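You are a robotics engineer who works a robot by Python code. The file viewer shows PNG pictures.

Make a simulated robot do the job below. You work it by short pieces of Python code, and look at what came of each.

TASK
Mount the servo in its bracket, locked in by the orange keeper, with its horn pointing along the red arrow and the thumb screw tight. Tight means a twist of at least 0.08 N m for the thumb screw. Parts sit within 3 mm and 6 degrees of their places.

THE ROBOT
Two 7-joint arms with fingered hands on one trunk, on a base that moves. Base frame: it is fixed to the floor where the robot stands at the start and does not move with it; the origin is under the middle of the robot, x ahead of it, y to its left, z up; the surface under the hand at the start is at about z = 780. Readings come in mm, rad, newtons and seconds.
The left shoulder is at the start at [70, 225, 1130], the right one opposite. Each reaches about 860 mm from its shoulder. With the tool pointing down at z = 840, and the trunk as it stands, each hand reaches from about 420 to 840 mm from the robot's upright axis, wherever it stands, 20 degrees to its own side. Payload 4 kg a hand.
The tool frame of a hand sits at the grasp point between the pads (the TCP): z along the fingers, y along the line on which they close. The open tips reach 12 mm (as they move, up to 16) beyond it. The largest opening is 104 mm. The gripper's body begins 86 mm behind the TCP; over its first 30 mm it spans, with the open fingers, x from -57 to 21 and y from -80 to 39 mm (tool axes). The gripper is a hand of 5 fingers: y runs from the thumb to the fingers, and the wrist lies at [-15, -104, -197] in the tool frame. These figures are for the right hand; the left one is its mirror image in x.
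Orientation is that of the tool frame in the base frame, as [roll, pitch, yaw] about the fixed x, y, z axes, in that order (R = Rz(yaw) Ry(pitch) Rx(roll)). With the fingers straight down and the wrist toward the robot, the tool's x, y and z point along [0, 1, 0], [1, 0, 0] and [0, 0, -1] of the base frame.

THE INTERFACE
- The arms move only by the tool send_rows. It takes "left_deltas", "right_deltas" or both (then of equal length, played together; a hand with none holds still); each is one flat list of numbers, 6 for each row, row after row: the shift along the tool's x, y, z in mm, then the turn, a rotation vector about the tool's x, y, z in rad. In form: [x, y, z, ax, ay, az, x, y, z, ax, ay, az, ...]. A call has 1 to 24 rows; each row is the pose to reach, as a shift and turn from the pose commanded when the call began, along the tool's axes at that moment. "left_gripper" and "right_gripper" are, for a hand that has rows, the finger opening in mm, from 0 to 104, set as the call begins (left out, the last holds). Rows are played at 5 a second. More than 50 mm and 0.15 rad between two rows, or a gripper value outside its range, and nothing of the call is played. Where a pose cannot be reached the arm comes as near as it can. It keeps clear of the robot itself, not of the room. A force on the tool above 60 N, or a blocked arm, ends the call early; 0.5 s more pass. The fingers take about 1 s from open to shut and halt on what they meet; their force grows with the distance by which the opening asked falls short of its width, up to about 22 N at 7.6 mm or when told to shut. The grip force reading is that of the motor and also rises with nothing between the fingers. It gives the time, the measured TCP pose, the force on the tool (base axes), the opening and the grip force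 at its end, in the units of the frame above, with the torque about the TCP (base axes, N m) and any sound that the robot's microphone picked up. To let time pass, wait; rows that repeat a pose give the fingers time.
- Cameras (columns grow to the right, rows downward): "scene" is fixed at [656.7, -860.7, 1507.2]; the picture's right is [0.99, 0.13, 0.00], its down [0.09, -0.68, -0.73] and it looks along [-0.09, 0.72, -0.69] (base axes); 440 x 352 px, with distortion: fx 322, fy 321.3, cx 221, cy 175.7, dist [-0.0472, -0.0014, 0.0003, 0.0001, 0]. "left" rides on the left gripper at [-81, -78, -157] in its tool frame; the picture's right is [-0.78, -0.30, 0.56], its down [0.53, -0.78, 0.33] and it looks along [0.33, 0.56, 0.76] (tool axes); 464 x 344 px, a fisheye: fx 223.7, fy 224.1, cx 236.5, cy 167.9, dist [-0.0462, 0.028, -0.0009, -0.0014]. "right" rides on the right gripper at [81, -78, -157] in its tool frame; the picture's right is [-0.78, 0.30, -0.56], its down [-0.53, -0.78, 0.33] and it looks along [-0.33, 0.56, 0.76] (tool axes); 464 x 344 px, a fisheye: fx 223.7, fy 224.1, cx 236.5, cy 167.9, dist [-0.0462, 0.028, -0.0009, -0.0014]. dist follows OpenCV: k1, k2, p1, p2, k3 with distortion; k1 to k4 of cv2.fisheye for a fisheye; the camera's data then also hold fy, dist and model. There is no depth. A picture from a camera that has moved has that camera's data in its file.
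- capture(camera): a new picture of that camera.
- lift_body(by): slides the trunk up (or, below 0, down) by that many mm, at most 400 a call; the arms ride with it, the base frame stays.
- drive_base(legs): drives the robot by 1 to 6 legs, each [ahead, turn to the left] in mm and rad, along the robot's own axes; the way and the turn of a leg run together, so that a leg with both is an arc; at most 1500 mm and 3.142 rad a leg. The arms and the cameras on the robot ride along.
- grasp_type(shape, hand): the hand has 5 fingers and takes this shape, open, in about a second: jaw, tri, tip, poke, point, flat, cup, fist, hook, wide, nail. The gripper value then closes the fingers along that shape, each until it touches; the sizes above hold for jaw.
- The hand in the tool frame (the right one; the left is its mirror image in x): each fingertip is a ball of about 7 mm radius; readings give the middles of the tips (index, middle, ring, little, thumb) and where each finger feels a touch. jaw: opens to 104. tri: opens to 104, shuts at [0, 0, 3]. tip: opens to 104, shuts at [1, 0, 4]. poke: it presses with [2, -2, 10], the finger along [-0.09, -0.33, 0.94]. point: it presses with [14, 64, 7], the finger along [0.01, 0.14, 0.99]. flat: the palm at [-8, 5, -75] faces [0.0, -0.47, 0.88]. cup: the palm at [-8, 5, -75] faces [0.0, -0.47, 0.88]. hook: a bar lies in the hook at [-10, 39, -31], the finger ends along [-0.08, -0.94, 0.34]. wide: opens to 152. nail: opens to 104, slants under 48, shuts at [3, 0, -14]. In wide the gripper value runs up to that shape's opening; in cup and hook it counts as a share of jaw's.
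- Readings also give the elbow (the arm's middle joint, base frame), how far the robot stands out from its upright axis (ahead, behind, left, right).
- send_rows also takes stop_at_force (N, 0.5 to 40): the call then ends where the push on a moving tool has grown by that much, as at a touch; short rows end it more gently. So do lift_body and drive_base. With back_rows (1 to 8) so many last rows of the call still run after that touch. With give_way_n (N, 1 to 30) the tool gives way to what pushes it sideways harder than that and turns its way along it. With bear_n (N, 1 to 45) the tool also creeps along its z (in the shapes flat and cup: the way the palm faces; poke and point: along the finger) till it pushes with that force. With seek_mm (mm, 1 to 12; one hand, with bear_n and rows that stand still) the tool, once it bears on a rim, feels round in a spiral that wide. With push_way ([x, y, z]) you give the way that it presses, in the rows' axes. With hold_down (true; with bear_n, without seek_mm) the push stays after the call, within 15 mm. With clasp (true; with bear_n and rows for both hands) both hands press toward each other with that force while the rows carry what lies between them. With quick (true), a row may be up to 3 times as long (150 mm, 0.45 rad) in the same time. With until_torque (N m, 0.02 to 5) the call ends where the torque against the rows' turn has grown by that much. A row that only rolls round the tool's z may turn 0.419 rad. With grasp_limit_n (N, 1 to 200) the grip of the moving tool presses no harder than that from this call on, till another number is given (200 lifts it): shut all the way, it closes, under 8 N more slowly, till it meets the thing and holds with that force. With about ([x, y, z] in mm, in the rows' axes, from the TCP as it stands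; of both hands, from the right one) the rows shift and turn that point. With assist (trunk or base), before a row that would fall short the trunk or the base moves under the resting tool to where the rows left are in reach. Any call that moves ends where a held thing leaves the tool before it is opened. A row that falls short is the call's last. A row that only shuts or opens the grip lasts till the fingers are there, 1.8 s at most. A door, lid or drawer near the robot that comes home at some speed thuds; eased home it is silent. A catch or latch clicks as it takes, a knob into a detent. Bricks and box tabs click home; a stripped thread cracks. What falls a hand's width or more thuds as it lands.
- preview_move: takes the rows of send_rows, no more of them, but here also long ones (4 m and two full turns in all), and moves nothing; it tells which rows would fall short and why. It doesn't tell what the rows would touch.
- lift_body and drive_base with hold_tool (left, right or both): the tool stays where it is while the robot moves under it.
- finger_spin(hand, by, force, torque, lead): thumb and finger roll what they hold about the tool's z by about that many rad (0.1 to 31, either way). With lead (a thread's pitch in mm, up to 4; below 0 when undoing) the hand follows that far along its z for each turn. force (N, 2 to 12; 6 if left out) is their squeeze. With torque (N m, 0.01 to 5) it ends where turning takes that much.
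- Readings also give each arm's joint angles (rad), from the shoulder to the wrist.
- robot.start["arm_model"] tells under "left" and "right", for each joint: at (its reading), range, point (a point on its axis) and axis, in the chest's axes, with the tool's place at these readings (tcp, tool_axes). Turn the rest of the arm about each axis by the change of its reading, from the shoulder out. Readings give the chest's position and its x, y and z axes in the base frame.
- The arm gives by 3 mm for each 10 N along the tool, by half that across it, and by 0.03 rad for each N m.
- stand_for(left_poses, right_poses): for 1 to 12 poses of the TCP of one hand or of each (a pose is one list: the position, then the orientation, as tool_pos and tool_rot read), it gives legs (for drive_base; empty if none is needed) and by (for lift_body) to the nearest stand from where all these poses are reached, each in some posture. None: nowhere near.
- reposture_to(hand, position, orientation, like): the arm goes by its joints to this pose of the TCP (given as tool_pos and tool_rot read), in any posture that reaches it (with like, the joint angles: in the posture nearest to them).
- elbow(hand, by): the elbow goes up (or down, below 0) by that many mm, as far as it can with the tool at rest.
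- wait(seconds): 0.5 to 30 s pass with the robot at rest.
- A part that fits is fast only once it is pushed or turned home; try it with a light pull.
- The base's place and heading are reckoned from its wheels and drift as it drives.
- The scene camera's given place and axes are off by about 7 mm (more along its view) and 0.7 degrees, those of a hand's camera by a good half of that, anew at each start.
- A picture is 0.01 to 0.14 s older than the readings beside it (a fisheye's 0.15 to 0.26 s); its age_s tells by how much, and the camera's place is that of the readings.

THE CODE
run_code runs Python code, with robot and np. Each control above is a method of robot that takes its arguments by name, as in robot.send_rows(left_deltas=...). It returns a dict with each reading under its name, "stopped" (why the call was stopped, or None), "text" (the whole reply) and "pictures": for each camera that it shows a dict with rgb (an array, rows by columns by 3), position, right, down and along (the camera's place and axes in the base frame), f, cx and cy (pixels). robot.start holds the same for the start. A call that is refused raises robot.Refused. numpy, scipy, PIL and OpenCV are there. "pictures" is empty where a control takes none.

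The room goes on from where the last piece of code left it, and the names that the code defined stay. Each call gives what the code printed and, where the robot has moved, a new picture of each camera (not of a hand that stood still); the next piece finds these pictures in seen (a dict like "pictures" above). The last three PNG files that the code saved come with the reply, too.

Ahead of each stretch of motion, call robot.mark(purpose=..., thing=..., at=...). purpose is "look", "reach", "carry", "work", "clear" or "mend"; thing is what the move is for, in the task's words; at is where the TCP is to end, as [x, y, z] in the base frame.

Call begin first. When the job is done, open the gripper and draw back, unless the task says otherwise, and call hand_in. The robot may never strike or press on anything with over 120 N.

Request:
begin()

```text
The code runs in /workdir/runs/start0.
time_s: 0.0
left_tool_pos: [590.5, 153.0, 1031.9]
left_tool_rot: [-3.141, 0.0, 1.571]
left_contact_force: [0.4, -0.7, 0.3]
left_torque: [0.0, 0.01, 0.0]
left_gripper_width: 103.6
left_gripper_force: 0.0
left_shape: jaw
left_fingertips: [[-5.5, 58.5, 2.2], [10.7, 59.2, 4.6], [27.5, 60.3, 0.1], [42.7, 56.6, -19.1], [-0.6, -59.0, 1.6]]
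left_joint angles: [1.049, 0.295, -0.459, 1.796, 0.475, -2.009, 0.557]
left_elbow: [353.7, 312.9, 987.7]
right_tool_pos: [528.7, -241.6, 1116.3]
right_tool_rot: [3.141, 0.0, 1.572]
right_contact_force: [0.1, 0.2, -0.7]
right_torque: [0.03, 0.0, -0.02]
right_gripper_width: 103.6
right_gripper_force: 0.1
right_shape: jaw
right_fingertips: [[5.6, 58.3, 2.7], [-11.2, 58.7, 3.9], [-27.8, 58.8, 1.1], [-43.9, 57.4, -19.5], [-0.5, -59.0, 2.2]]
right_joint angles: [1.312, 0.726, -0.571, 1.922, 1.025, -2.011, 0.737]
right_elbow: [319.6, -439.3, 1080.8]
trunk travel left (down, up): [-625.0, 315.0]
robot x, y, heading: [-1.3, -0.8, -0.004]
stands out: [665.0, 270.0, 383.0, 517.0]
chest position: [0.2, -0.5, 1130.8]
chest axes: [[1.0, 0.0, -0.0002], [0.0, 1.0, 0.0001], [0.0002, -0.0001, 1.0]]
at 0 s; pictures: scene, right, left
```

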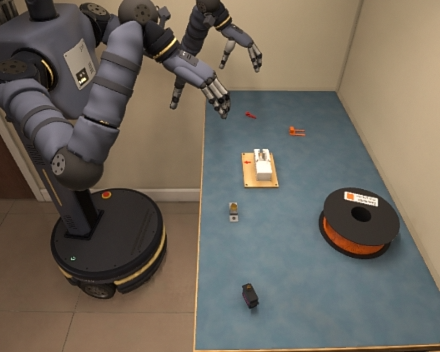

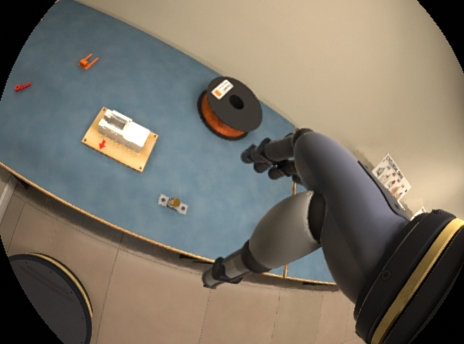

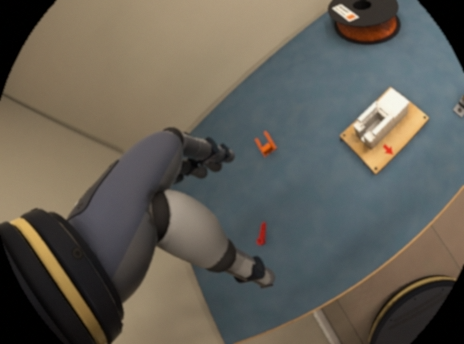

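```python
import numpy as np, cv2
from PIL import Image
st = robot.start
print(st.keys())
for k,p in st['pictures'].items():
    print(k,{kk:(vv if kk!='rgb' else vv.shape) for kk,vv in p.items()})
def save(name, rgb, box=None, s=3):
    im=Image.fromarray(rgb)
    if box: im=im.crop(box)
    im=im.resize((int(im.width*s),int(im.height*s)),Image.BICUBIC)
    im.save(name)
P0=st['pictures']
save('a.png',P0['scene']['rgb'],(190,90,340,330),5)
save('b.png',P0['right']['rgb'],(0,30,220,240),5)
save('c.png',P0['left']['rgb'],(230,60,464,270),5)
print(st['arm_model'])
```

```text
dict_keys(['stopped', 'text', 'time_s', 'left_tool_pos', 'left_tool_rot', 'left_contact_force', 'left_torque', 'left_gripper_width', 'left_gripper_force', 'left_shape', 'left_fingertips', 'left_joint angles', 'left_elbow', 'right_tool_pos', 'right_tool_rot', 'right_contact_force', 'right_torque', 'right_gripper_width', 'right_gripper_force', 'right_shape', 'right_fingertips', 'right_joint angles', 'right_elbow', 'trunk travel left (down, up)', 'robot x, y, heading', 'stands out', 'chest position', 'chest axes', 'pictures', 'arm_model'])
scene {'position': array([ 656.7, -860.7, 1507.2]), 'right': array([0.9917, 0.1288, 0.    ]), 'down': array([ 0.0883, -0.6795, -0.7284]), 'along': array([-0.0938,  0.7223, -0.6852]), 'f': 322.0, 'cx': 221.0, 'cy': 175.7, 'fy': 321.3, 'dist': array([-0.0472, -0.0014,  0.0003,  0.0001,  0.    ]), 'model': 'radial', 'age_s': 0.073, 'rgb': (352, 440, 3)}
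right {'position': array([ 450.9, -163.3, 1273.6]), 'right': array([ 0.2954, -0.777 ,  0.5559]), 'down': array([-0.7771, -0.5339, -0.3332]), 'along': array([ 0.5558, -0.3336, -0.7615]), 'f': 223.7, 'cx': 236.5, 'cy': 167.9, 'fy': 224.1, 'dist': array([-0.0462,  0.028 , -0.0009, -0.0014]), 'model': 'fisheye', 'age_s': 0.228, 'rgb': (344, 464, 3)}
left {'position': array([ 510.3,   70. , 1189. ]), 'right': array([-0.2969, -0.7763, -0.556 ]), 'down': array([-0.7767,  0.5351, -0.3324]), 'along': array([ 0.5556,  0.3331, -0.7618]), 'f': 223.7, 'cx': 236.5, 'cy': 167.9, 'fy': 224.1, 'dist': array([-0.0462,  0.028 , -0.0009, -0.0014]), 'model': 'fisheye', 'age_s': 0.189, 'rgb': (344, 464, 3)}
{'left': {'at': [1.04894, 0.29514, -0.45989, 1.79664, 0.47456, -2.0087, 0.55711], 'range': [[-1.15192, 2.96706], [-0.40143, 2.56563], [-2.56563, 2.56563], [0.03491, 2.51327], [-2.86234, 2.86234], [-2.00713, 2.00713], [-3.00197, 3.00197]], 'point': [[69.8, 155.1, 0.1], [69.8, 225.1, 0.1], [151.9, 253.9, -47.1], [354.7, 312.6, -143.0], [408.9, 268.8, -69.6], [484.5, 167.9, 99.3], [517.6, 167.9, 55.4]], 'axis': [[0.0, -1.0, 0.0001], [0.4983, 0.0, 0.867], [-0.8295, -0.2909, 0.4768], [0.0049, -0.8574, -0.5146], [-0.3585, 0.4789, -0.8013], [-0.4222, -0.8487, -0.3184], [-0.602, 0.0, 0.7985]], 'slides': [False, False, False, False, False, False, False], 'tcp': [589.0, 152.9, -97.9], 'tool_axes': [[0.0, 1.0, 0.0], [1.0, 0.0, 0.0002], [0.0002, 0.0, -1.0]]}, 'right': {'at': [1.31284, 0.72676, -0.57142, 1.92108, 1.02521, -2.0101, 0.73618], 'range': [[-1.15192, 2.96706], [-0.40143, 2.56563], [-2.56563, 2.56563], [0.03491, 2.51327], [-2.86234, 2.86234], [-2.00713, 2.00713], [-3.00197, 3.00197]], 'point': [[69.8, -154.9, 0.1], [69.8, -224.9, 0.1], [141.3, -290.7, -18.8], [319.5, -436.1, -48.3], [364.7, -385.5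, 26.8], [423.6, -257.4, 183.4], [456.7, -257.4, 139.5]], 'axis': [[0.0, -1.0, 0.0001], [-0.2549, -0.0001, -0.967], [0.7227, -0.6644, -0.1905], [-0.4025, -0.6286, 0.6655], [0.2797, 0.6077, 0.7432], [0.5362, -0.7411, 0.4042], [0.6019, -0.0001, -0.7986]], 'slides': [False, False, False, False, False, False, False], 'tcp': [528.1, -242.4, -13.8], 'tool_axes': [[0.0001, 1.0, 0.0], [1.0, -0.0001, 0.0001], [0.0001, 0.0, -1.0]]}}
at 0 s; pictures: a.png, b.png, c.png
```

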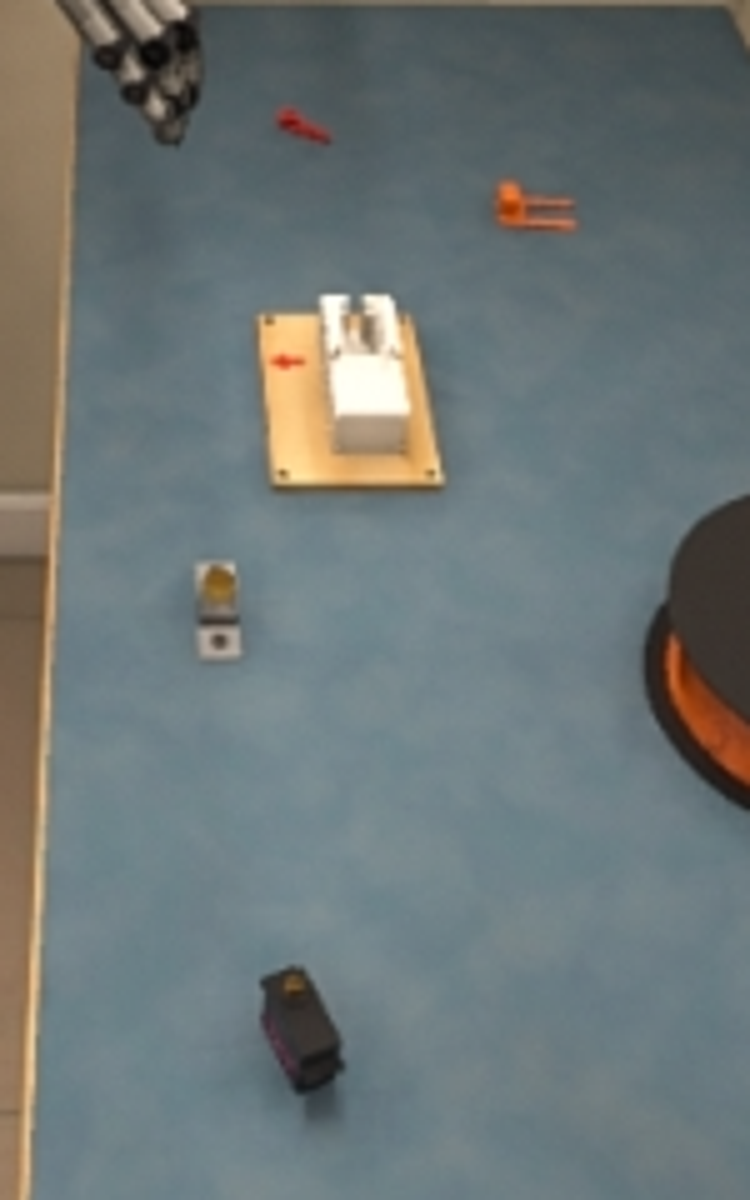

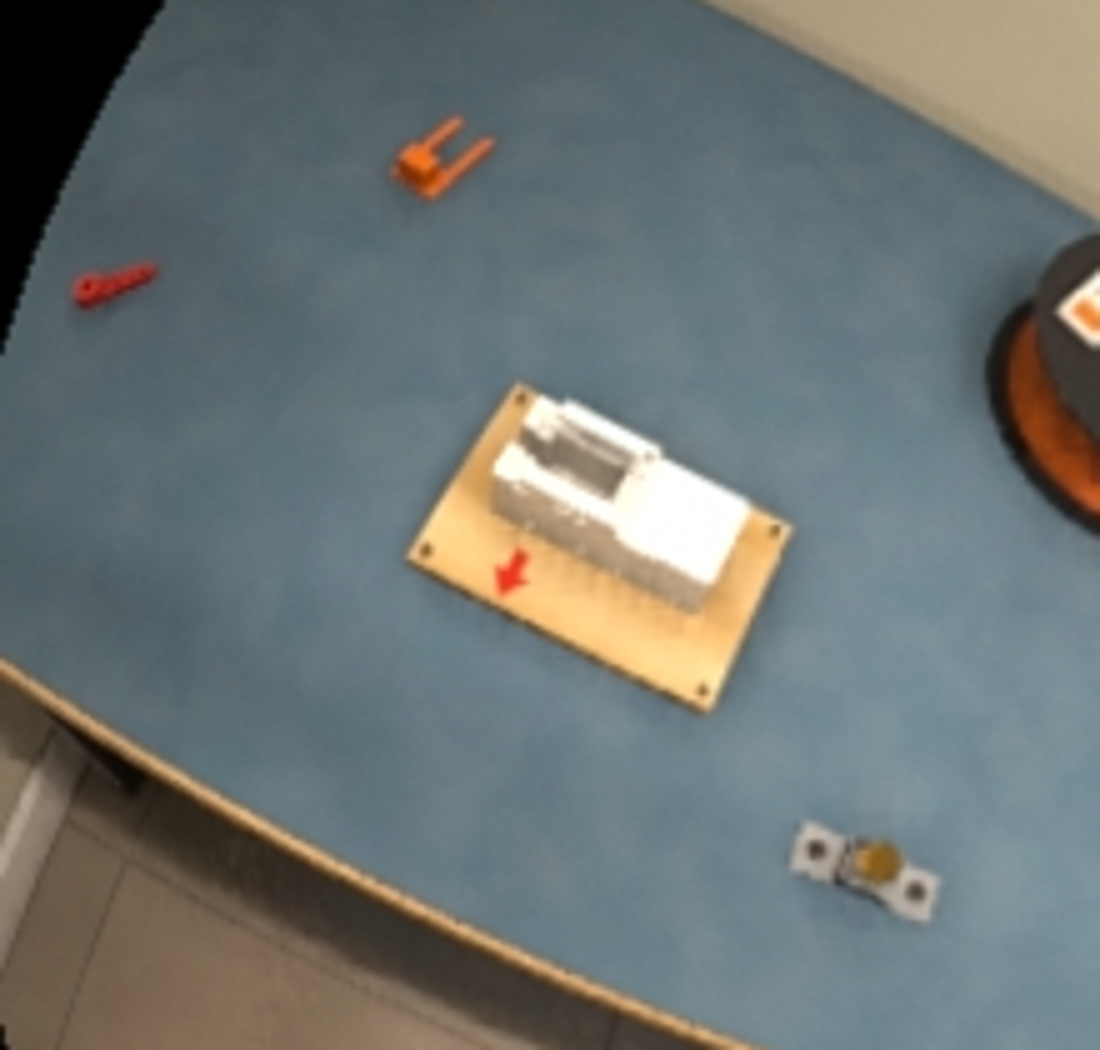

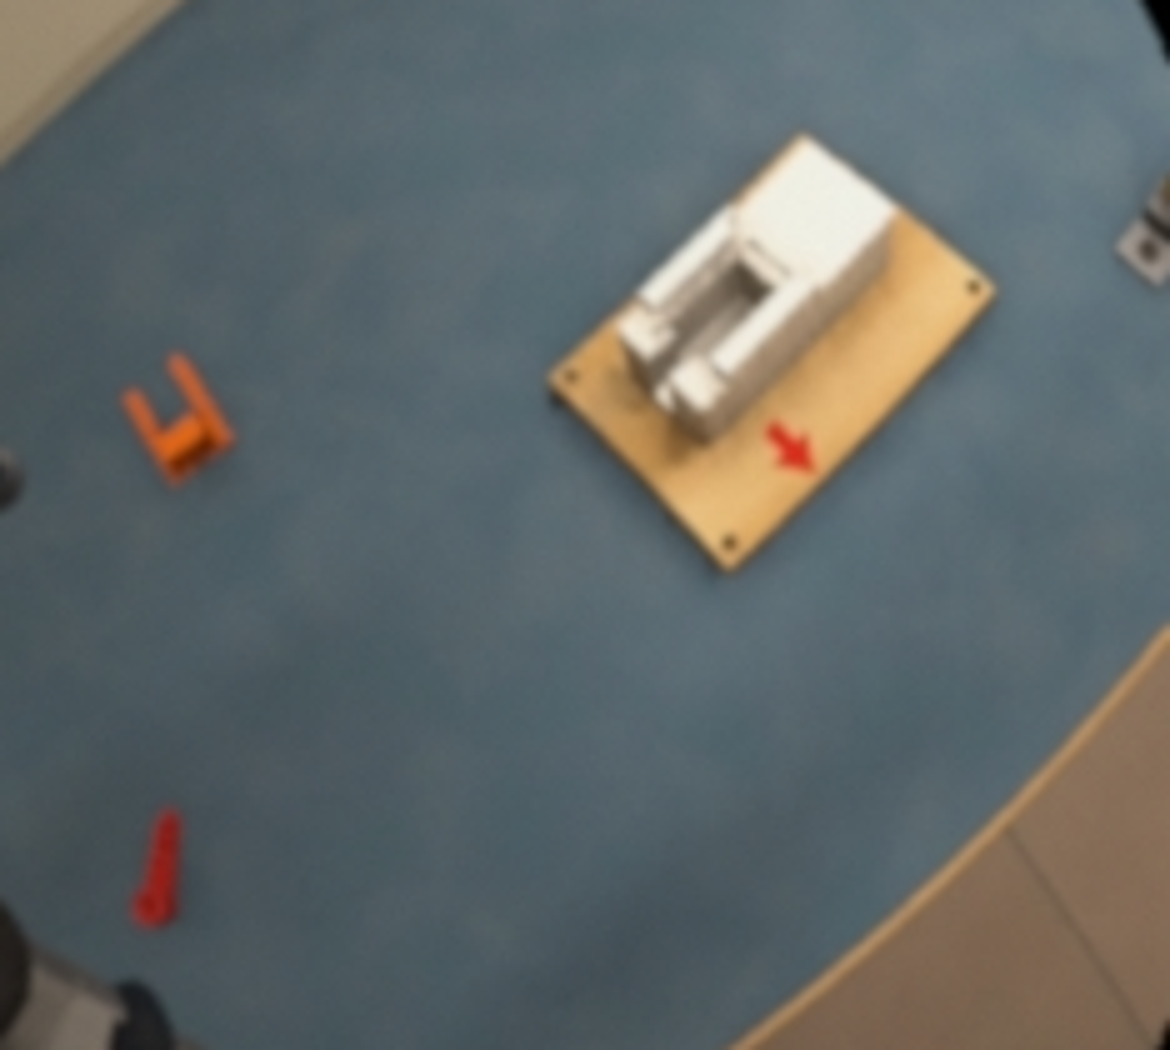

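```python
from scipy.spatial.transform import Rotation as Rot
def camR(p):
    R=np.stack([p['right'],p['down'],p['along']],1).astype(float)
    U,S,Vt=np.linalg.svd(R); return U@Vt
def proj(p,X):
    X=np.asarray(X,float); sh=X.shape[:-1]; X=X.reshape(-1,3)
    c=(X-p['position'])@camR(p); d=p['dist']
    if p['model']=='fisheye':
        r=np.hypot(c[:,0],c[:,1]); th=np.arctan2(r,c[:,2])
        td=th*(1+d[0]*th**2+d[1]*th**4+d[2]*th**6+d[3]*th**8)
        s=td/np.maximum(r,1e-9); x=c[:,0]*s; y=c[:,1]*s
    else:
        a=c[:,0]/c[:,2]; b=c[:,1]/c[:,2]; r2=a*a+b*b
        k=1+d[0]*r2+d[1]*r2**2+d[4]*r2**3
        x=a*k+2*d[2]*a*b+d[3]*(r2+2*a*a); y=b*k+d[2]*(r2+2*b*b)+2*d[3]*a*b
    return np.stack([p['f']*x+p['cx'],p['fy']*y+p['cy']],1).reshape(sh+(2,))
def ray(p,uv):
    uv=np.asarray(uv,float).reshape(-1,1,2)
    K=np.array([[p['f'],0,p['cx']],[0,p['fy'],p['cy']],[0,0,1]])
    if p['model']=='fisheye':
        x=(uv[:,0,0]-p['cx'])/p['f']; y=(uv[:,0,1]-p['cy'])/p['fy']; td=np.hypot(x,y); d=p['dist']; th=td.copy()
        for i in range(30): th=td/(1+d[0]*th**2+d[1]*th**4+d[2]*th**6+d[3]*th**8)
        s=np.sin(th)/np.maximum(td,1e-9); v=np.stack([x*s,y*s,np.cos(th)],1)
    else:
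        n=cv2.undistortPoints(uv,K,p['dist']).reshape(-1,2); v=np.c_[n,np.ones(len(n))]
        v/=np.linalg.norm(v,axis=1,keepdims=True)
    return v@camR(p).T
def onz(p,uv,z):
    v=ray(p,uv); t=(z-p['position'][2])/v[:,2]; return p['position']+v*t[:,None]
def tri(obs):
    A=np.zeros((3,3));b=np.zeros(3)
    for p,uv in obs:
        v=ray(p,uv)[0]; M=np.eye(3)-np.outer(v,v); A+=M; b+=M@p['position']
    X=np.linalg.solve(A,b)
    return X,[np.round(proj(p,X)-np.asarray(uv),2) for p,uv in obs]
def ortho(p,cx,cy,z,half=60,s=6,grid=10):
    # picture: up = +x, left = +y
    n=int(2*half*s); i=(np.arange(n)-n/2+0.5)/s
    X=cx-i[:,None]+0*i[None,:]; Y=cy-i[None,:]+0*i[:,None]
    uv=proj(p,np.stack([X,Y,np.full_like(X,z)],-1)).astype(np.float32)
    im=cv2.remap(np.ascontiguousarray(p['rgb']),uv[...,0],uv[...,1],cv2.INTER_CUBIC)
    if grid:
        for g in np.arange(np.ceil((cx-half)/grid)*grid,cx+half,grid):
            r=int((cx-g)*s+n/2); cv2.line(im,(0,r),(8,r),(255,255,0),1); cv2.putText(im,'%d'%g,(10,r+4),0,0.35,(255,255,0),1)
        for g in np.arange(np.ceil((cy-half)/grid)*grid,cy+half,grid):
            c=int((cy-g)*s+n/2); cv2.line(im,(c,0),(c,8),(255,255,0),1); cv2.putText(im,'%d'%g,(c-12,20),0,0.35,(255,255,0),1)
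        for g in np.arange(np.ceil((cx-half)/grid)*grid,cx+half,grid):
            for h in np.arange(np.ceil((cy-half)/grid)*grid,cy+half,grid):
                cv2.circle(im,(int((cy-h)*s+n/2),int((cx-g)*s+n/2)),1,(0,255,0),-1)
    return im
def px(box,s,u,v): return np.array([box[0]+(u+0.5)/s-0.5, box[1]+(v+0.5)/s-0.5])
S,Rr,L=P0['scene'],P0['right'],P0['left']
bs=(190,90);br=(0,30);bl=(230,60)
pts={'hole far-left(+y,-x)':[(S,px(bs,5,269,321)),(Rr,px(br,5,426,551)),(L,px(bl,5,730,543))],
 'hole -y,-x':[(S,px(bs,5,283,473)),(Rr,px(br,5,702,691)),(L,px(bl,5,973,287))],
 'hole -y,+x':[(S,px(bs,5,431,473)),(Rr,px(br,5,775,530))],
 'hole +y,+x':[(Rr,px(br,5,520,398)),(L,px(bl,5,571,376))],
 'arrow tip':[(S,px(bs,5,270,361)),(Rr,px(br,5,501,598)),(L,px(bl,5,816,473))],
 'horn hub':[(S,px(bs,5,288,118)),(Rr,px(br,5,88,288)),(L,px(bl,5,152,906))],
 'horn tip':[(S,px(bs,5,329,138)),(Rr,px(br,5,156,270)),(L,px(bl,5,171,812))],
 'keeper knob':[(S,px(bs,5,508,190)),(Rr,px(br,5,417,158)),(L,px(bl,5,178,440))],
 'screw':[(S,px(bs,5,219,578)),(Rr,px(br,5,880,860))],
 'stand hole -y':[(S,px(bs,5,219,641)),(Rr,px(br,5,916,892))],
 'stand hole +y':[(Rr,px(br,5,817,850)),(L,px(bl,5,1148,250))],
 'block corner -x-y top':[(S,px(bs,5,335,415)),(Rr,px(br,5,708,584)),(L,px(bl,5,897,212))],
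 'block corner +x-y top':[(S,px(bs,5,409,414)),(Rr,px(br,5,750,505)),(L,px(bl,5,805,138))],
}
for k,o in pts.items():
    X,e=tri(o); print(k,X.round(1),e)
print('servo shaft',onz(S,px(bs,5,293,983),820),onz(S,px(bs,5,293,983),825))
Image.fromarray(np.hstack([ortho(p,670,0,780,half=320,s=1,grid=50) for p in (S,Rr,L)])).save('a.png')
```

```text
hole far-left(+y,-x) [621.7  -6.2 807.9] [array([-0.34,  0.2 ]), array([-0.27, -0.18]), array([-0.27, -0.68])]
hole -y,-x [ 642.6 -150.6  806.8] [array([-0.12,  0.04]), array([-0.07,  0.02]), array([-0.15, -0.22])]
hole -y,+x [ 733.7 -137.7  805.7] [array([-0.05,  0.03]), array([ 0.02, -0.08])]
hole +y,+x [710.8   6.6 808. ] [array([-0.23,  0.3 ]), array([-0.23, -0.42])]
arrow tip [624.8 -48.5 807.6] [array([-0.62,  0.34]), array([-0.41, -0.34]), array([-0.47, -1.09])]
horn hub [616.5 243.2 812.8] [array([-0.46,  0.27]), array([-0.24, -0.08]), array([-0.59, -0.98])]
horn tip [649.2 224.2 807.8] [array([-0.75,  0.55]), array([-0.33, -0.41]), array([-0.81, -1.33])]
keeper knob [785.8 155.5 817.9] [array([-0.61,  0.62]), array([-0.36, -0.11]), array([-0.96, -1.17])]
screw [ 613.7 -255.1  822.4] [array([ 0.1 , -0.04]), array([-0.02,  0.14])]
stand hole -y [ 617.3 -281.6  799.1] [array([ 0.19, -0.07]), array([-0.04,  0.25])]
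stand hole +y [ 609.1 -231.   803.5] [array([-0.07,  0.09]), array([-0.06, -0.12])]
block corner -x-y top [ 671.2 -129.2  839.9] [array([-0.11, -0.08]), array([0.08, 0.37]), array([-0.45, -0.23])]
block corner +x-y top [ 716.2 -123.7  840.7] [array([-0.07,  0.01]), array([ 0.11, -0.09]), array([-0.02,  0.09])]
servo shaft [[ 672.07742407 -495.34458921  820.        ]] [[ 671.96553944 -498.00287945  825.        ]]
at 0 s; pictures: a.png
```

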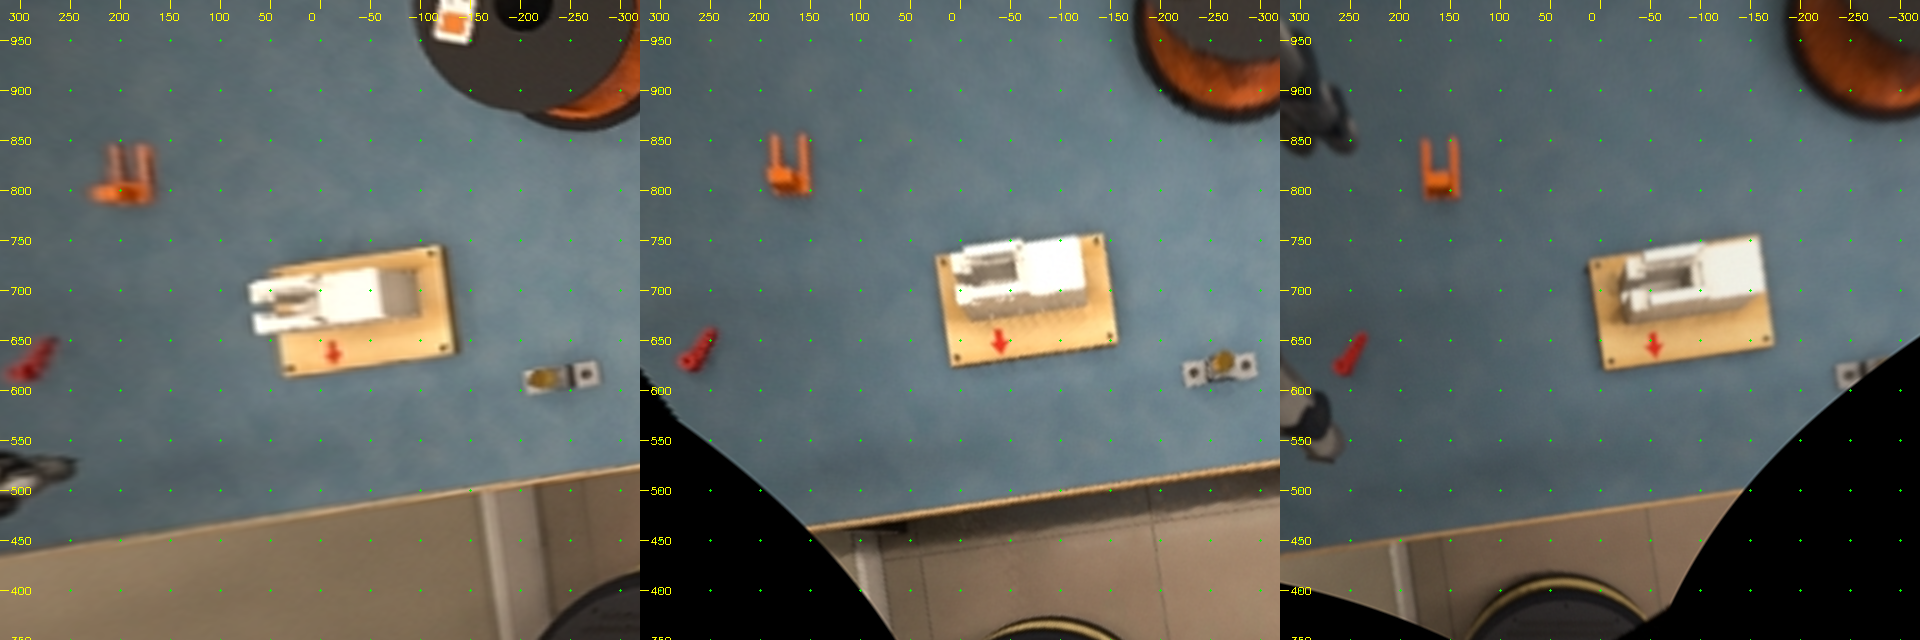

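```python
def grab(cam,n=6):
    ps=[robot.capture(camera=cam)['pictures'][cam] for i in range(n)]
    p=dict(ps[-1]); p['rgbf']=np.mean([q['rgb'].astype(float) for q in ps],0); p['rgb']=np.clip(p['rgbf']+0.5,0,255).astype(np.uint8)
    p['all']=[q['rgb'] for q in ps]
    return p
S=grab('scene',8); Rr=grab('right',8); L=grab('left',8)
print([np.std(np.array(p['all']).astype(float),0).mean() for p in (S,Rr,L)])
S0,R0,L0=S,Rr,L
def crop(p,box,s,gam=1.0):
    a=p['rgbf'] if 'rgbf' in p else p['rgb'].astype(float)
    a=a[box[1]:box[3],box[0]:box[2]]
    a=cv2.resize(a,None,fx=s,fy=s,interpolation=cv2.INTER_CUBIC)
    return (255*np.clip(a/255,0,1)**gam).astype(np.uint8)
def sv(name,*ims):
    h=max(i.shape[0] for i in ims)
    Image.fromarray(np.hstack([np.pad(i,((0,h-i.shape[0]),(0,0),(0,0))) for i in ims])).save(name)
sv('a.png',crop(S,(235,140,285,195),14,2.0),crop(S,(230,275,270,320),16,0.55))
sv('b.png',crop(Rr,(90,100,160,160),16,2.5))
sv('c.png',crop(L,(340,80,420,160),13,2.0))
```

```text
[np.float64(0.6916473381617037), np.float64(6.122248852839723), np.float64(3.7247612475986807)]
at 0 s; pictures: a.png, b.png, c.png
```

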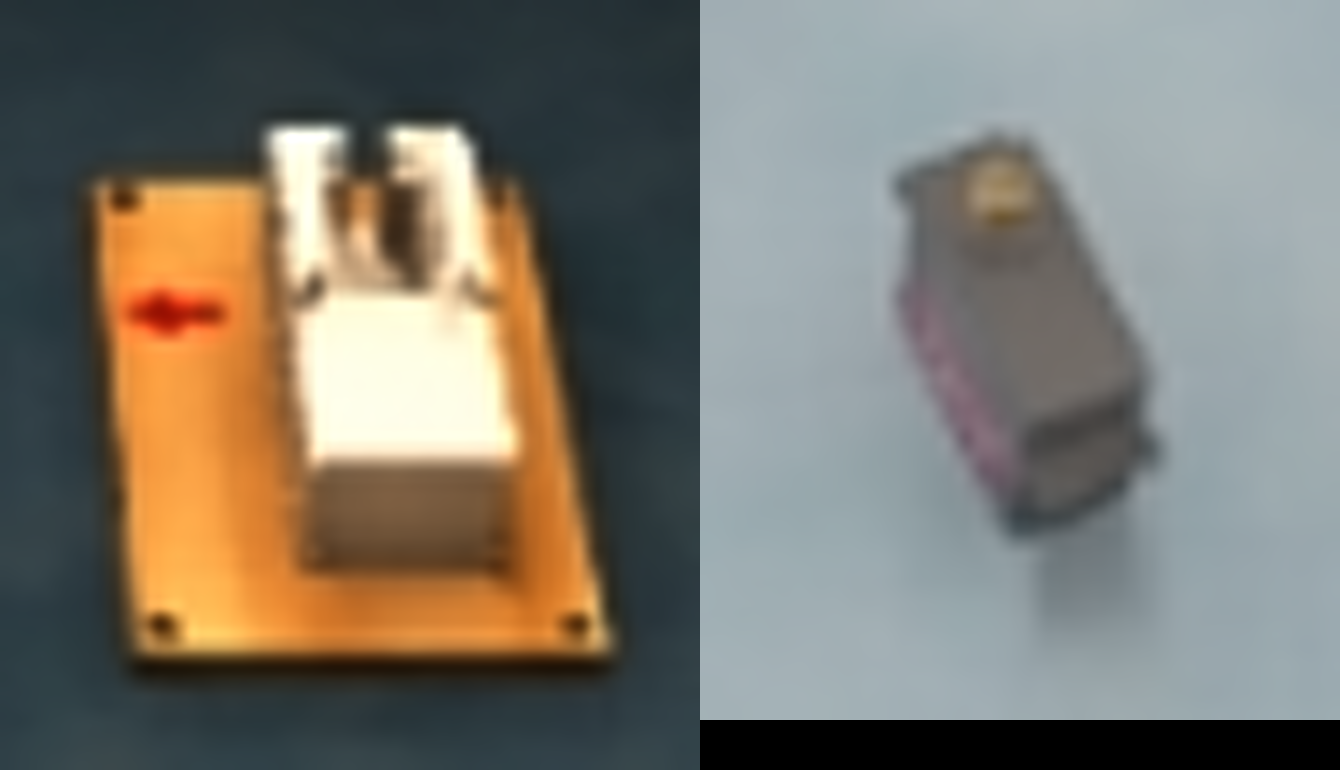

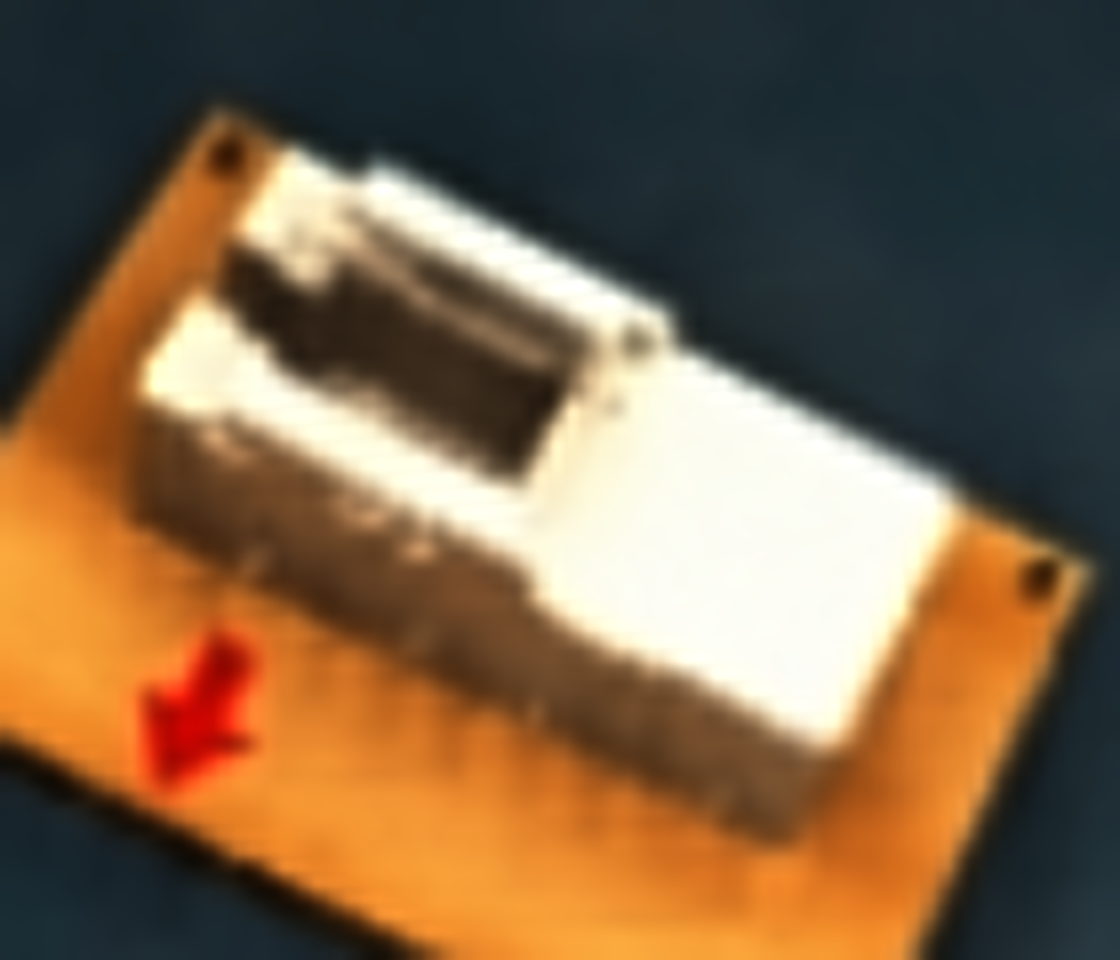

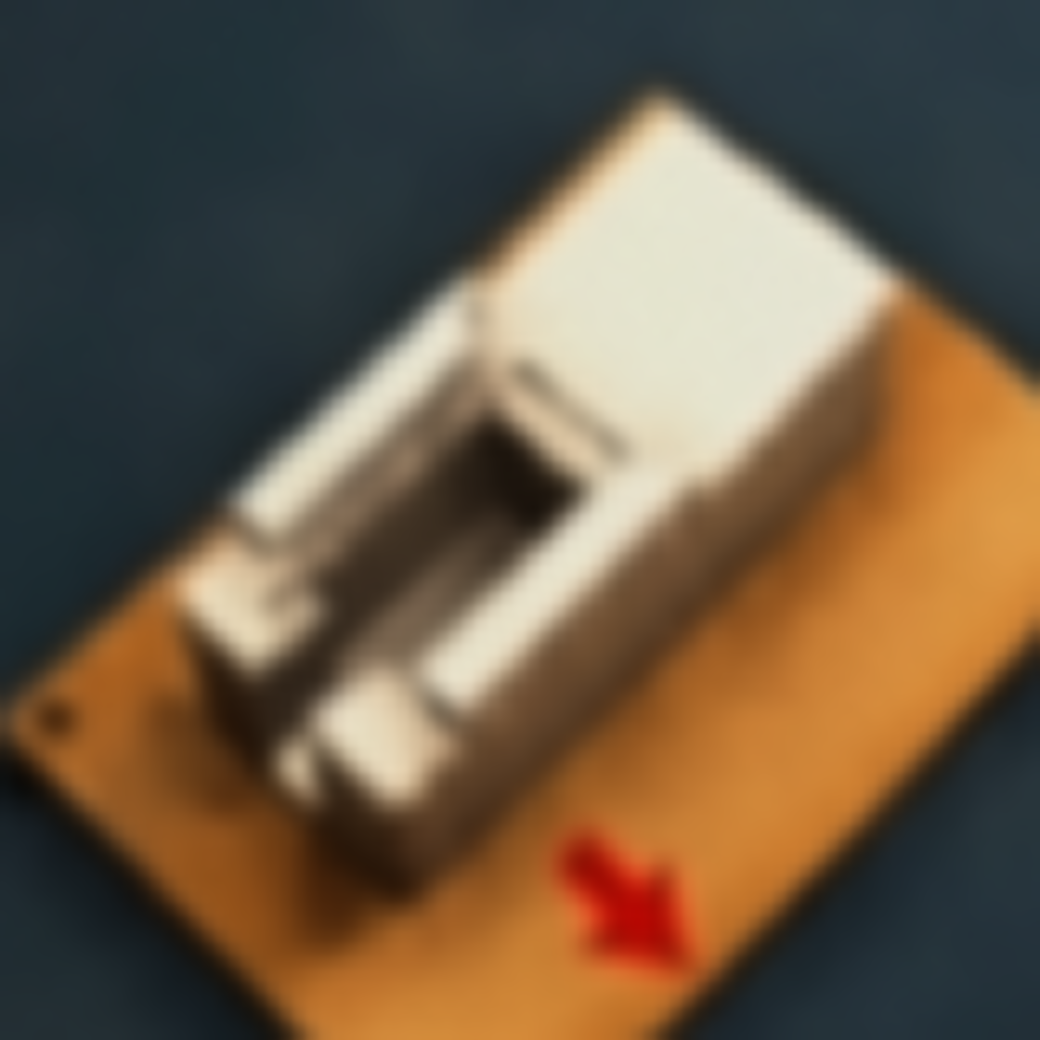

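```python
b=(230,275)
for nm,(u,v),z in [('shaft',(1000,187),843),('top near L',(1025,428),837),('top near R',(1141,388),837),('tab far L',(897,185),828),('tab near R',(1160,452),828),('bottom near L',(1018,535),799),('tab far R',(1010,135),828)]:
    print(nm,onz(S,px(b,16,u-700,v),z).round(1))
def Rdown(h):
    # fingers down, tool y at heading h (deg)
    h=np.radians(h); y=np.array([np.cos(h),np.sin(h),0]); z=np.array([0,0,-1.]); return np.stack([np.cross(y,z),y,z],1)
def rpy(R): return Rot.from_matrix(R).as_euler('xyz')
def Rm(r): return Rot.from_euler('xyz',r).as_matrix()
last=st
def pose(hand,r=None):
    r=r or last
    return np.array(r[hand+'_tool_pos'],float),Rm(r[hand+'_tool_rot'])
def torows(p0,R0,poses):
    out=[]
    for p,R in poses:
        out+=list(R0.T@(np.asarray(p,float)-p0))+list(Rot.from_matrix(R0.T@R).as_rotvec())
    return [float(x) for x in out]
def pv(hand,poses):
    p0,R0=pose(hand)
    return robot.preview_move(**{hand+'_deltas':torows(p0,R0,poses)})['text']
print(pv('right',[((680,-520,930),Rdown(15)),((680,-520,830),Rdown(15)),((680,-520,900),Rdown(15)),((682,-55,900),Rdown(8)),((682,-55,850),Rdown(8))]))
print(pv('left',[((790,155,900),Rdown(-90)),((790,155,812),Rdown(-90)),((790,155,900),Rdown(-90)),((695,-120,870),Rdown(8)),((690,-80,850),Rdown(8))]))
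print(pv('left',[((616,243,900),Rdown(60)),((616,243,810),Rdown(60)),((616,243,900),Rdown(60)),((682,-42,900),Rdown(-10)),((682,-42,860),Rdown(-82))]))
```

```text
shaft [[ 671.7 -507.6  843. ]]
top near L [[ 677.7 -539.1  837. ]]
top near R [[ 692.9 -531.5  837. ]]
tab far L [[ 657.6 -501.2  828. ]]
tab near R [[ 696.5 -535.9  828. ]]
bottom near L [[ 679.  -536.7  799. ]]
tab far R [[ 672.9 -491.4  828. ]]
every row is in reach
right fingertips at the last pose, as now bent (base frame): [[738.0, -42.0, 847.0], [742.0, -59.0, 846.0], [744.0, -76.0, 850.0], [744.0, -91.0, 869.0], [623.0, -64.0, 848.0]]
left hand would fall short: row 1, 2, 3, 4 (row 1: the arm is stretched; short by 61.0 mm and 0.384 rad; another posture of the arm reaches the last pose; with assist the robot looks for a place from which the rows are in reach)
left fingertips at the last pose, as now bent (base frame): [[747.0, -78.0, 847.0], [746.0, -61.0, 846.0], [744.0, -44.0, 850.0], [739.0, -30.0, 869.0], [630.0, -88.0, 848.0]]
every row is in reach
left fingertips at the last pose, as now bent (base frame): [[683.0, -100.0, 857.0], [700.0, -99.0, 856.0], [717.0, -98.0, 860.0], [731.0, -93.0, 879.0], [673.0, 16.0, 858.0]]
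at 0 s; pictures: scene
```

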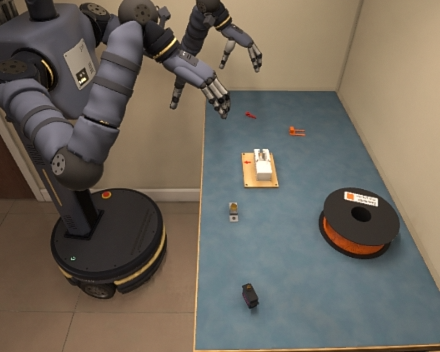

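```python
def PP(p,h): return [float(x) for x in list(p)+list(rpy(Rdown(h)))]
Lp=[PP((790,155,812),-90),PP((790,155,900),-90),PP((695,-125,855),8),PP((686,-75,855),8),PP((616,243,805),60),PP((682,-42,860),-82),PP((682,-42,920),-82)]
Rp=[PP((680,-520,830),22),PP((680,-520,920),22),PP((682,-55,850),8),PP((682,-55,920),8),PP((614,-255,820),8)]
r=robot.stand_for(left_poses=Lp,right_poses=Rp); print(r['text'])
print(onz(S,[(204,95),(200,200),(195,345)],799))
sv('a.png',np.hstack([ortho(p,805,155,803,half=45,s=6) for p in (S,Rr,L)]))
sv('b.png',np.hstack([ortho(p,630,235,805,half=45,s=6) for p in (S,Rr,L)]))
```

```text
legs: [[225.0, 0.0]]
by: 0.0
[[ 418.68931868  391.16474539  799.        ]
 [ 511.45341139 -226.94075256  799.        ]
 [ 572.40192765 -630.71560347  799.        ]]
at 0 s; pictures: scene, a.png, b.png
```

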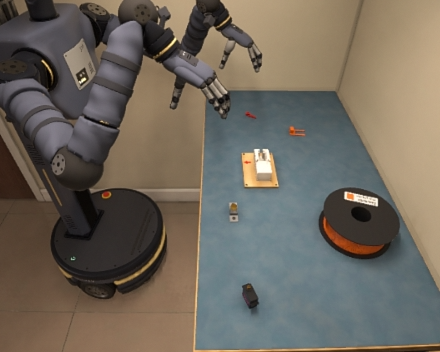

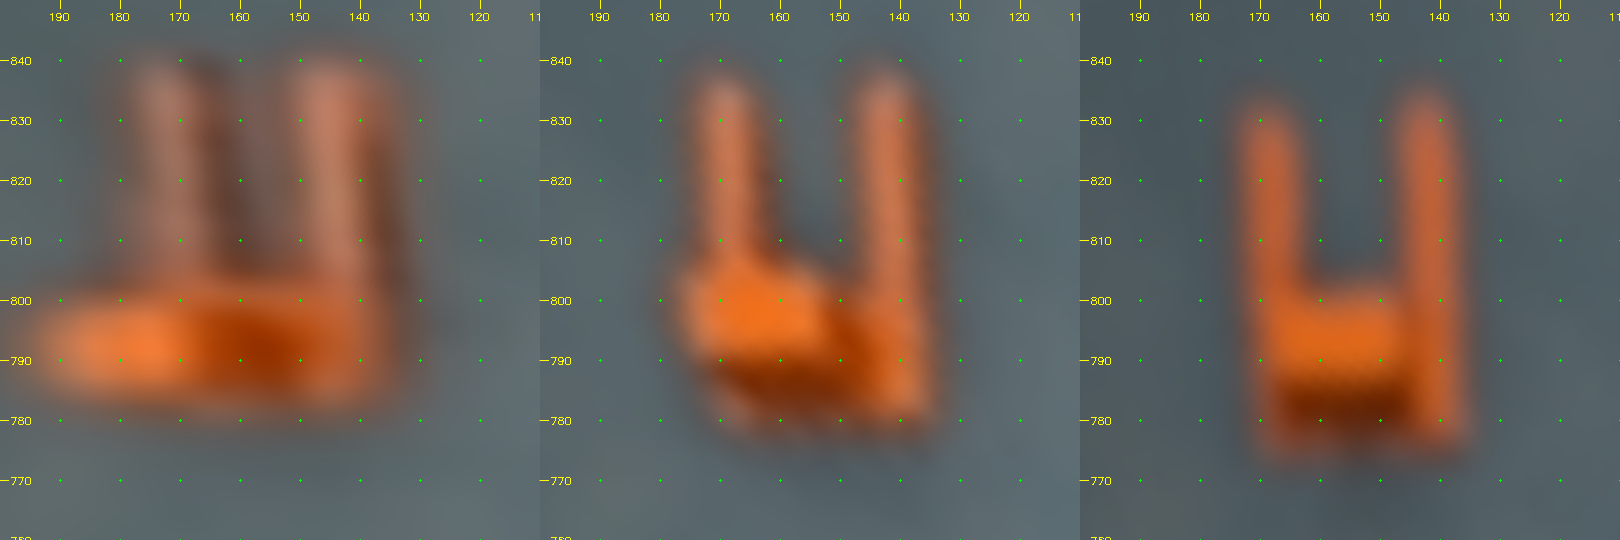

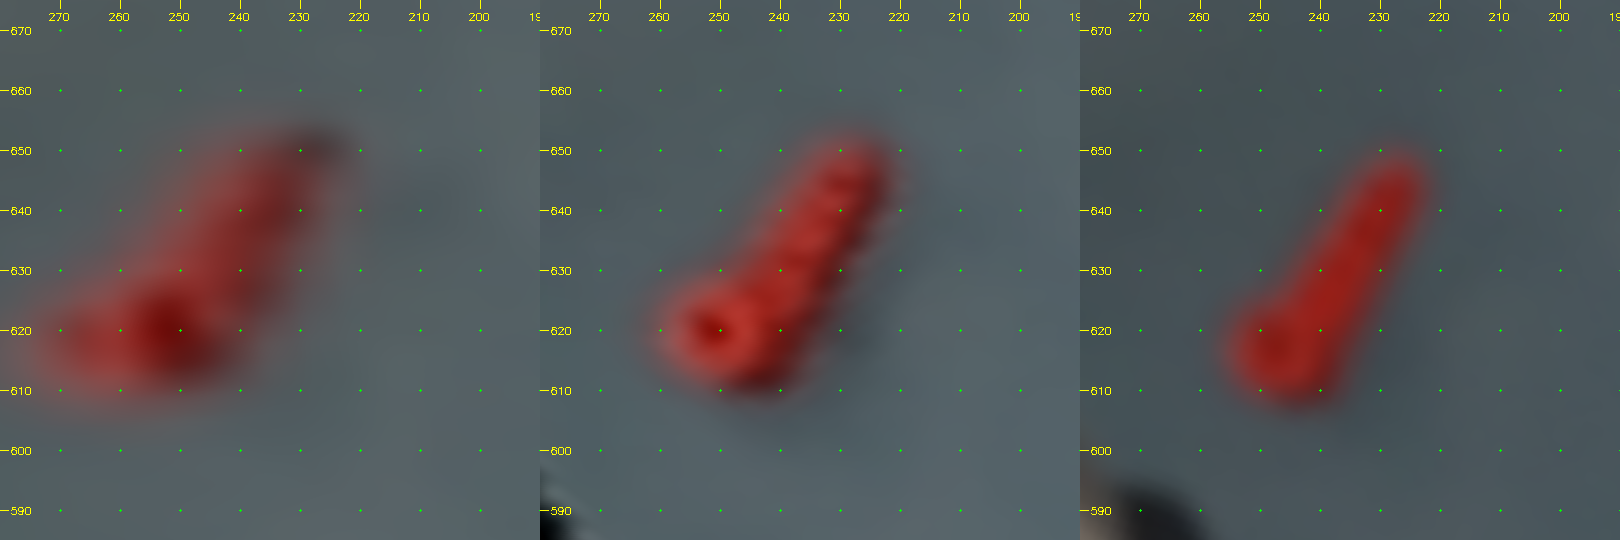

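```python
def pvs(hand,lst,dx,dz=0):
    t=pv(hand,[((p[0]-dx,p[1],p[2]-dz),Rdown(h)) for p,h in lst]); return t.split('\n')[0]
Lk=[((790,155,900),-88),((790,155,812),-88),((790,155,880),-88),((740,20,900),-40),((695,-125,880),8),((695,-125,855),8),((686,-75,855),8),((686,-75,920),8)]
Lh=[((616,243,900),60),((616,243,805),60),((616,243,900),60),((650,100,900),-10),((682,-42,920),-82),((682,-42,860),-82)]
Rs=[((680,-520,920),22),((680,-520,830),22),((680,-520,920),22),((682,-55,920),8),((682,-55,850),8),((614,-255,900),8),((614,-255,820),8),((682,-42,900),8),((682,-42,870),40)]
for dx,dz in [(120,0),(150,0),(180,0),(150,-60)]:
    print(dx,dz); print('  ',pvs('left',Lk,dx,dz)); print('  ',pvs('left',Lh,dx,dz)); print('  ',pvs('right',Rs,dx,dz))
```

```text
120 0
   every row is in reach
   every row is in reach
   every row is in reach
150 0
   every row is in reach
   every row is in reach
   every row is in reach
180 0
   every row is in reach
   every row is in reach
   every row is in reach
150 -60
   every row is in reach
   every row is in reach
   every row is in reach
at 0 s; pictures: scene
```

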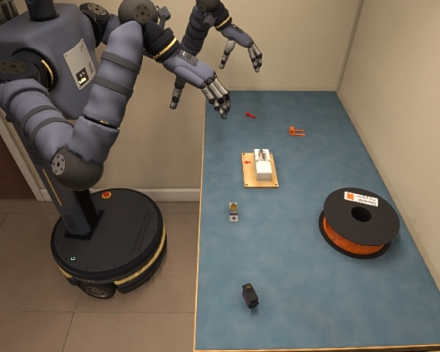

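```python
def show(r,hands=('left','right')):
    global last
    last=r
    print('t',r['time_s'],'stopped:',r['stopped'])
    for h in hands:
        if h+'_tool_pos' in r:
            R=Rm(r[h+'_tool_rot'])
            print(h,r[h+'_tool_pos'],'head %.1f'%np.degrees(np.arctan2(R[1,1],R[0,1])),'z',R[:,2].round(3),'F',r.get(h+'_contact_force'),'T',r.get(h+'_torque'),'w',r.get(h+'_gripper_width'),'gf',r.get(h+'_gripper_force'))
    return r
robot.mark(purpose='reach',thing='servo',at=[680,-520,830])
r=robot.drive_base(legs=[[130,0]]); show(r)
r=robot.grasp_type(shape='tri',hand='right'); show(r); print(r['text'])
views=[]
def look(cams=('right','left'),n=6,tag=''):
    out=[]
    for c in cams:
        p=grab(c,n); p['cam']=c; p['tag']=tag
        if c!='scene': p['tp'],p['tR']=pose(c)
        views.append(p); out.append(p)
    return out
for p,c in ((R0,'right'),(L0,'left')):
    p['cam']=c;p['tag']='start';p['tp'],p['tR']=pose(c,st);views.append(p)
R1,L1,S1=look(('right','left','scene'),tag='driven')
```

```text
t 1.9 stopped: None
left [716.7, 151.4, 1031.7] head 0.0 z [-0.001 -0.    -1.   ] F [-0.1, 0.8, -1.4] T [0.01, -0.05, 0.0] w 103.6 gf 0.1
right [654.6, -244.0, 1116.6] head 0.0 z [ 0.001  0.    -1.   ] F [0.0, -1.3, 0.4] T [0.04, 0.0, 0.02] w 103.9 gf 0.1
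t 2.8 stopped: None
left [716.0, 151.6, 1031.6] head 0.0 z [-0.001 -0.    -1.   ] F [-0.7, -0.8, 0.1] T [-0.02, -0.01, 0.02] w 103.6 gf 0.0
right [654.2, -242.9, 1115.1] head 0.0 z [ 0.001  0.    -1.   ] F [-0.8, -0.1, -0.6] T [0.01, -0.01, -0.01] w 101.6 gf 0.0
time_s: 2.8
left_tool_pos: [716.0, 151.6, 1031.6]
left_tool_rot: [-3.141, 0.0, 1.571]
left_contact_force: [-0.7, -0.8, 0.1]
left_torque: [-0.02, -0.01, 0.02]
left_gripper_width: 103.6
left_gripper_force: 0.0
left_shape: jaw
left_fingertips: [[-5.5, 58.5, 2.2], [10.7, 59.2, 4.6], [27.5, 60.3, 0.1], [42.7, 56.6, -19.1], [-0.6, -59.0, 1.6]]
left_joint angles: [1.049, 0.295, -0.461, 1.796, 0.475, -2.009, 0.557]
left_elbow: [480.6, 309.3, 988.1]
right_tool_pos: [654.2, -242.9, 1115.1]
right_tool_rot: [3.141, 0.0, 1.571]
right_contact_force: [-0.8, -0.1, -0.6]
right_torque: [0.01, -0.01, -0.01]
right_gripper_width: 101.6
right_gripper_force: 0.0
right_shape: tri
right_fingertips: [[7.8, 57.9, 3.5], [-9.0, 59.2, 3.7], [-26.0, -6.6, -51.7], [-36.4, -8.7, -55.1], [-0.5, -59.0, 2.2]]
right_joint angles: [1.312, 0.726, -0.571, 1.922, 1.025, -2.011, 0.737]
right_elbow: [444.4, -435.8, 1081.0]
trunk travel left (down, up): [-625.0, 315.0]
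robot x, y, heading: [128.3, 2.2, 0.001]
stands out: [666.0, 270.0, 383.0, 517.0]
chest position: [125.4, -0.2, 1131.3]
chest axes: [[1.0, -0.0008, -0.0001], [0.0008, 1.0, 0.0001], [0.0001, -0.0001, 1.0]]
at 3 s; pictures: scene, right, left
```

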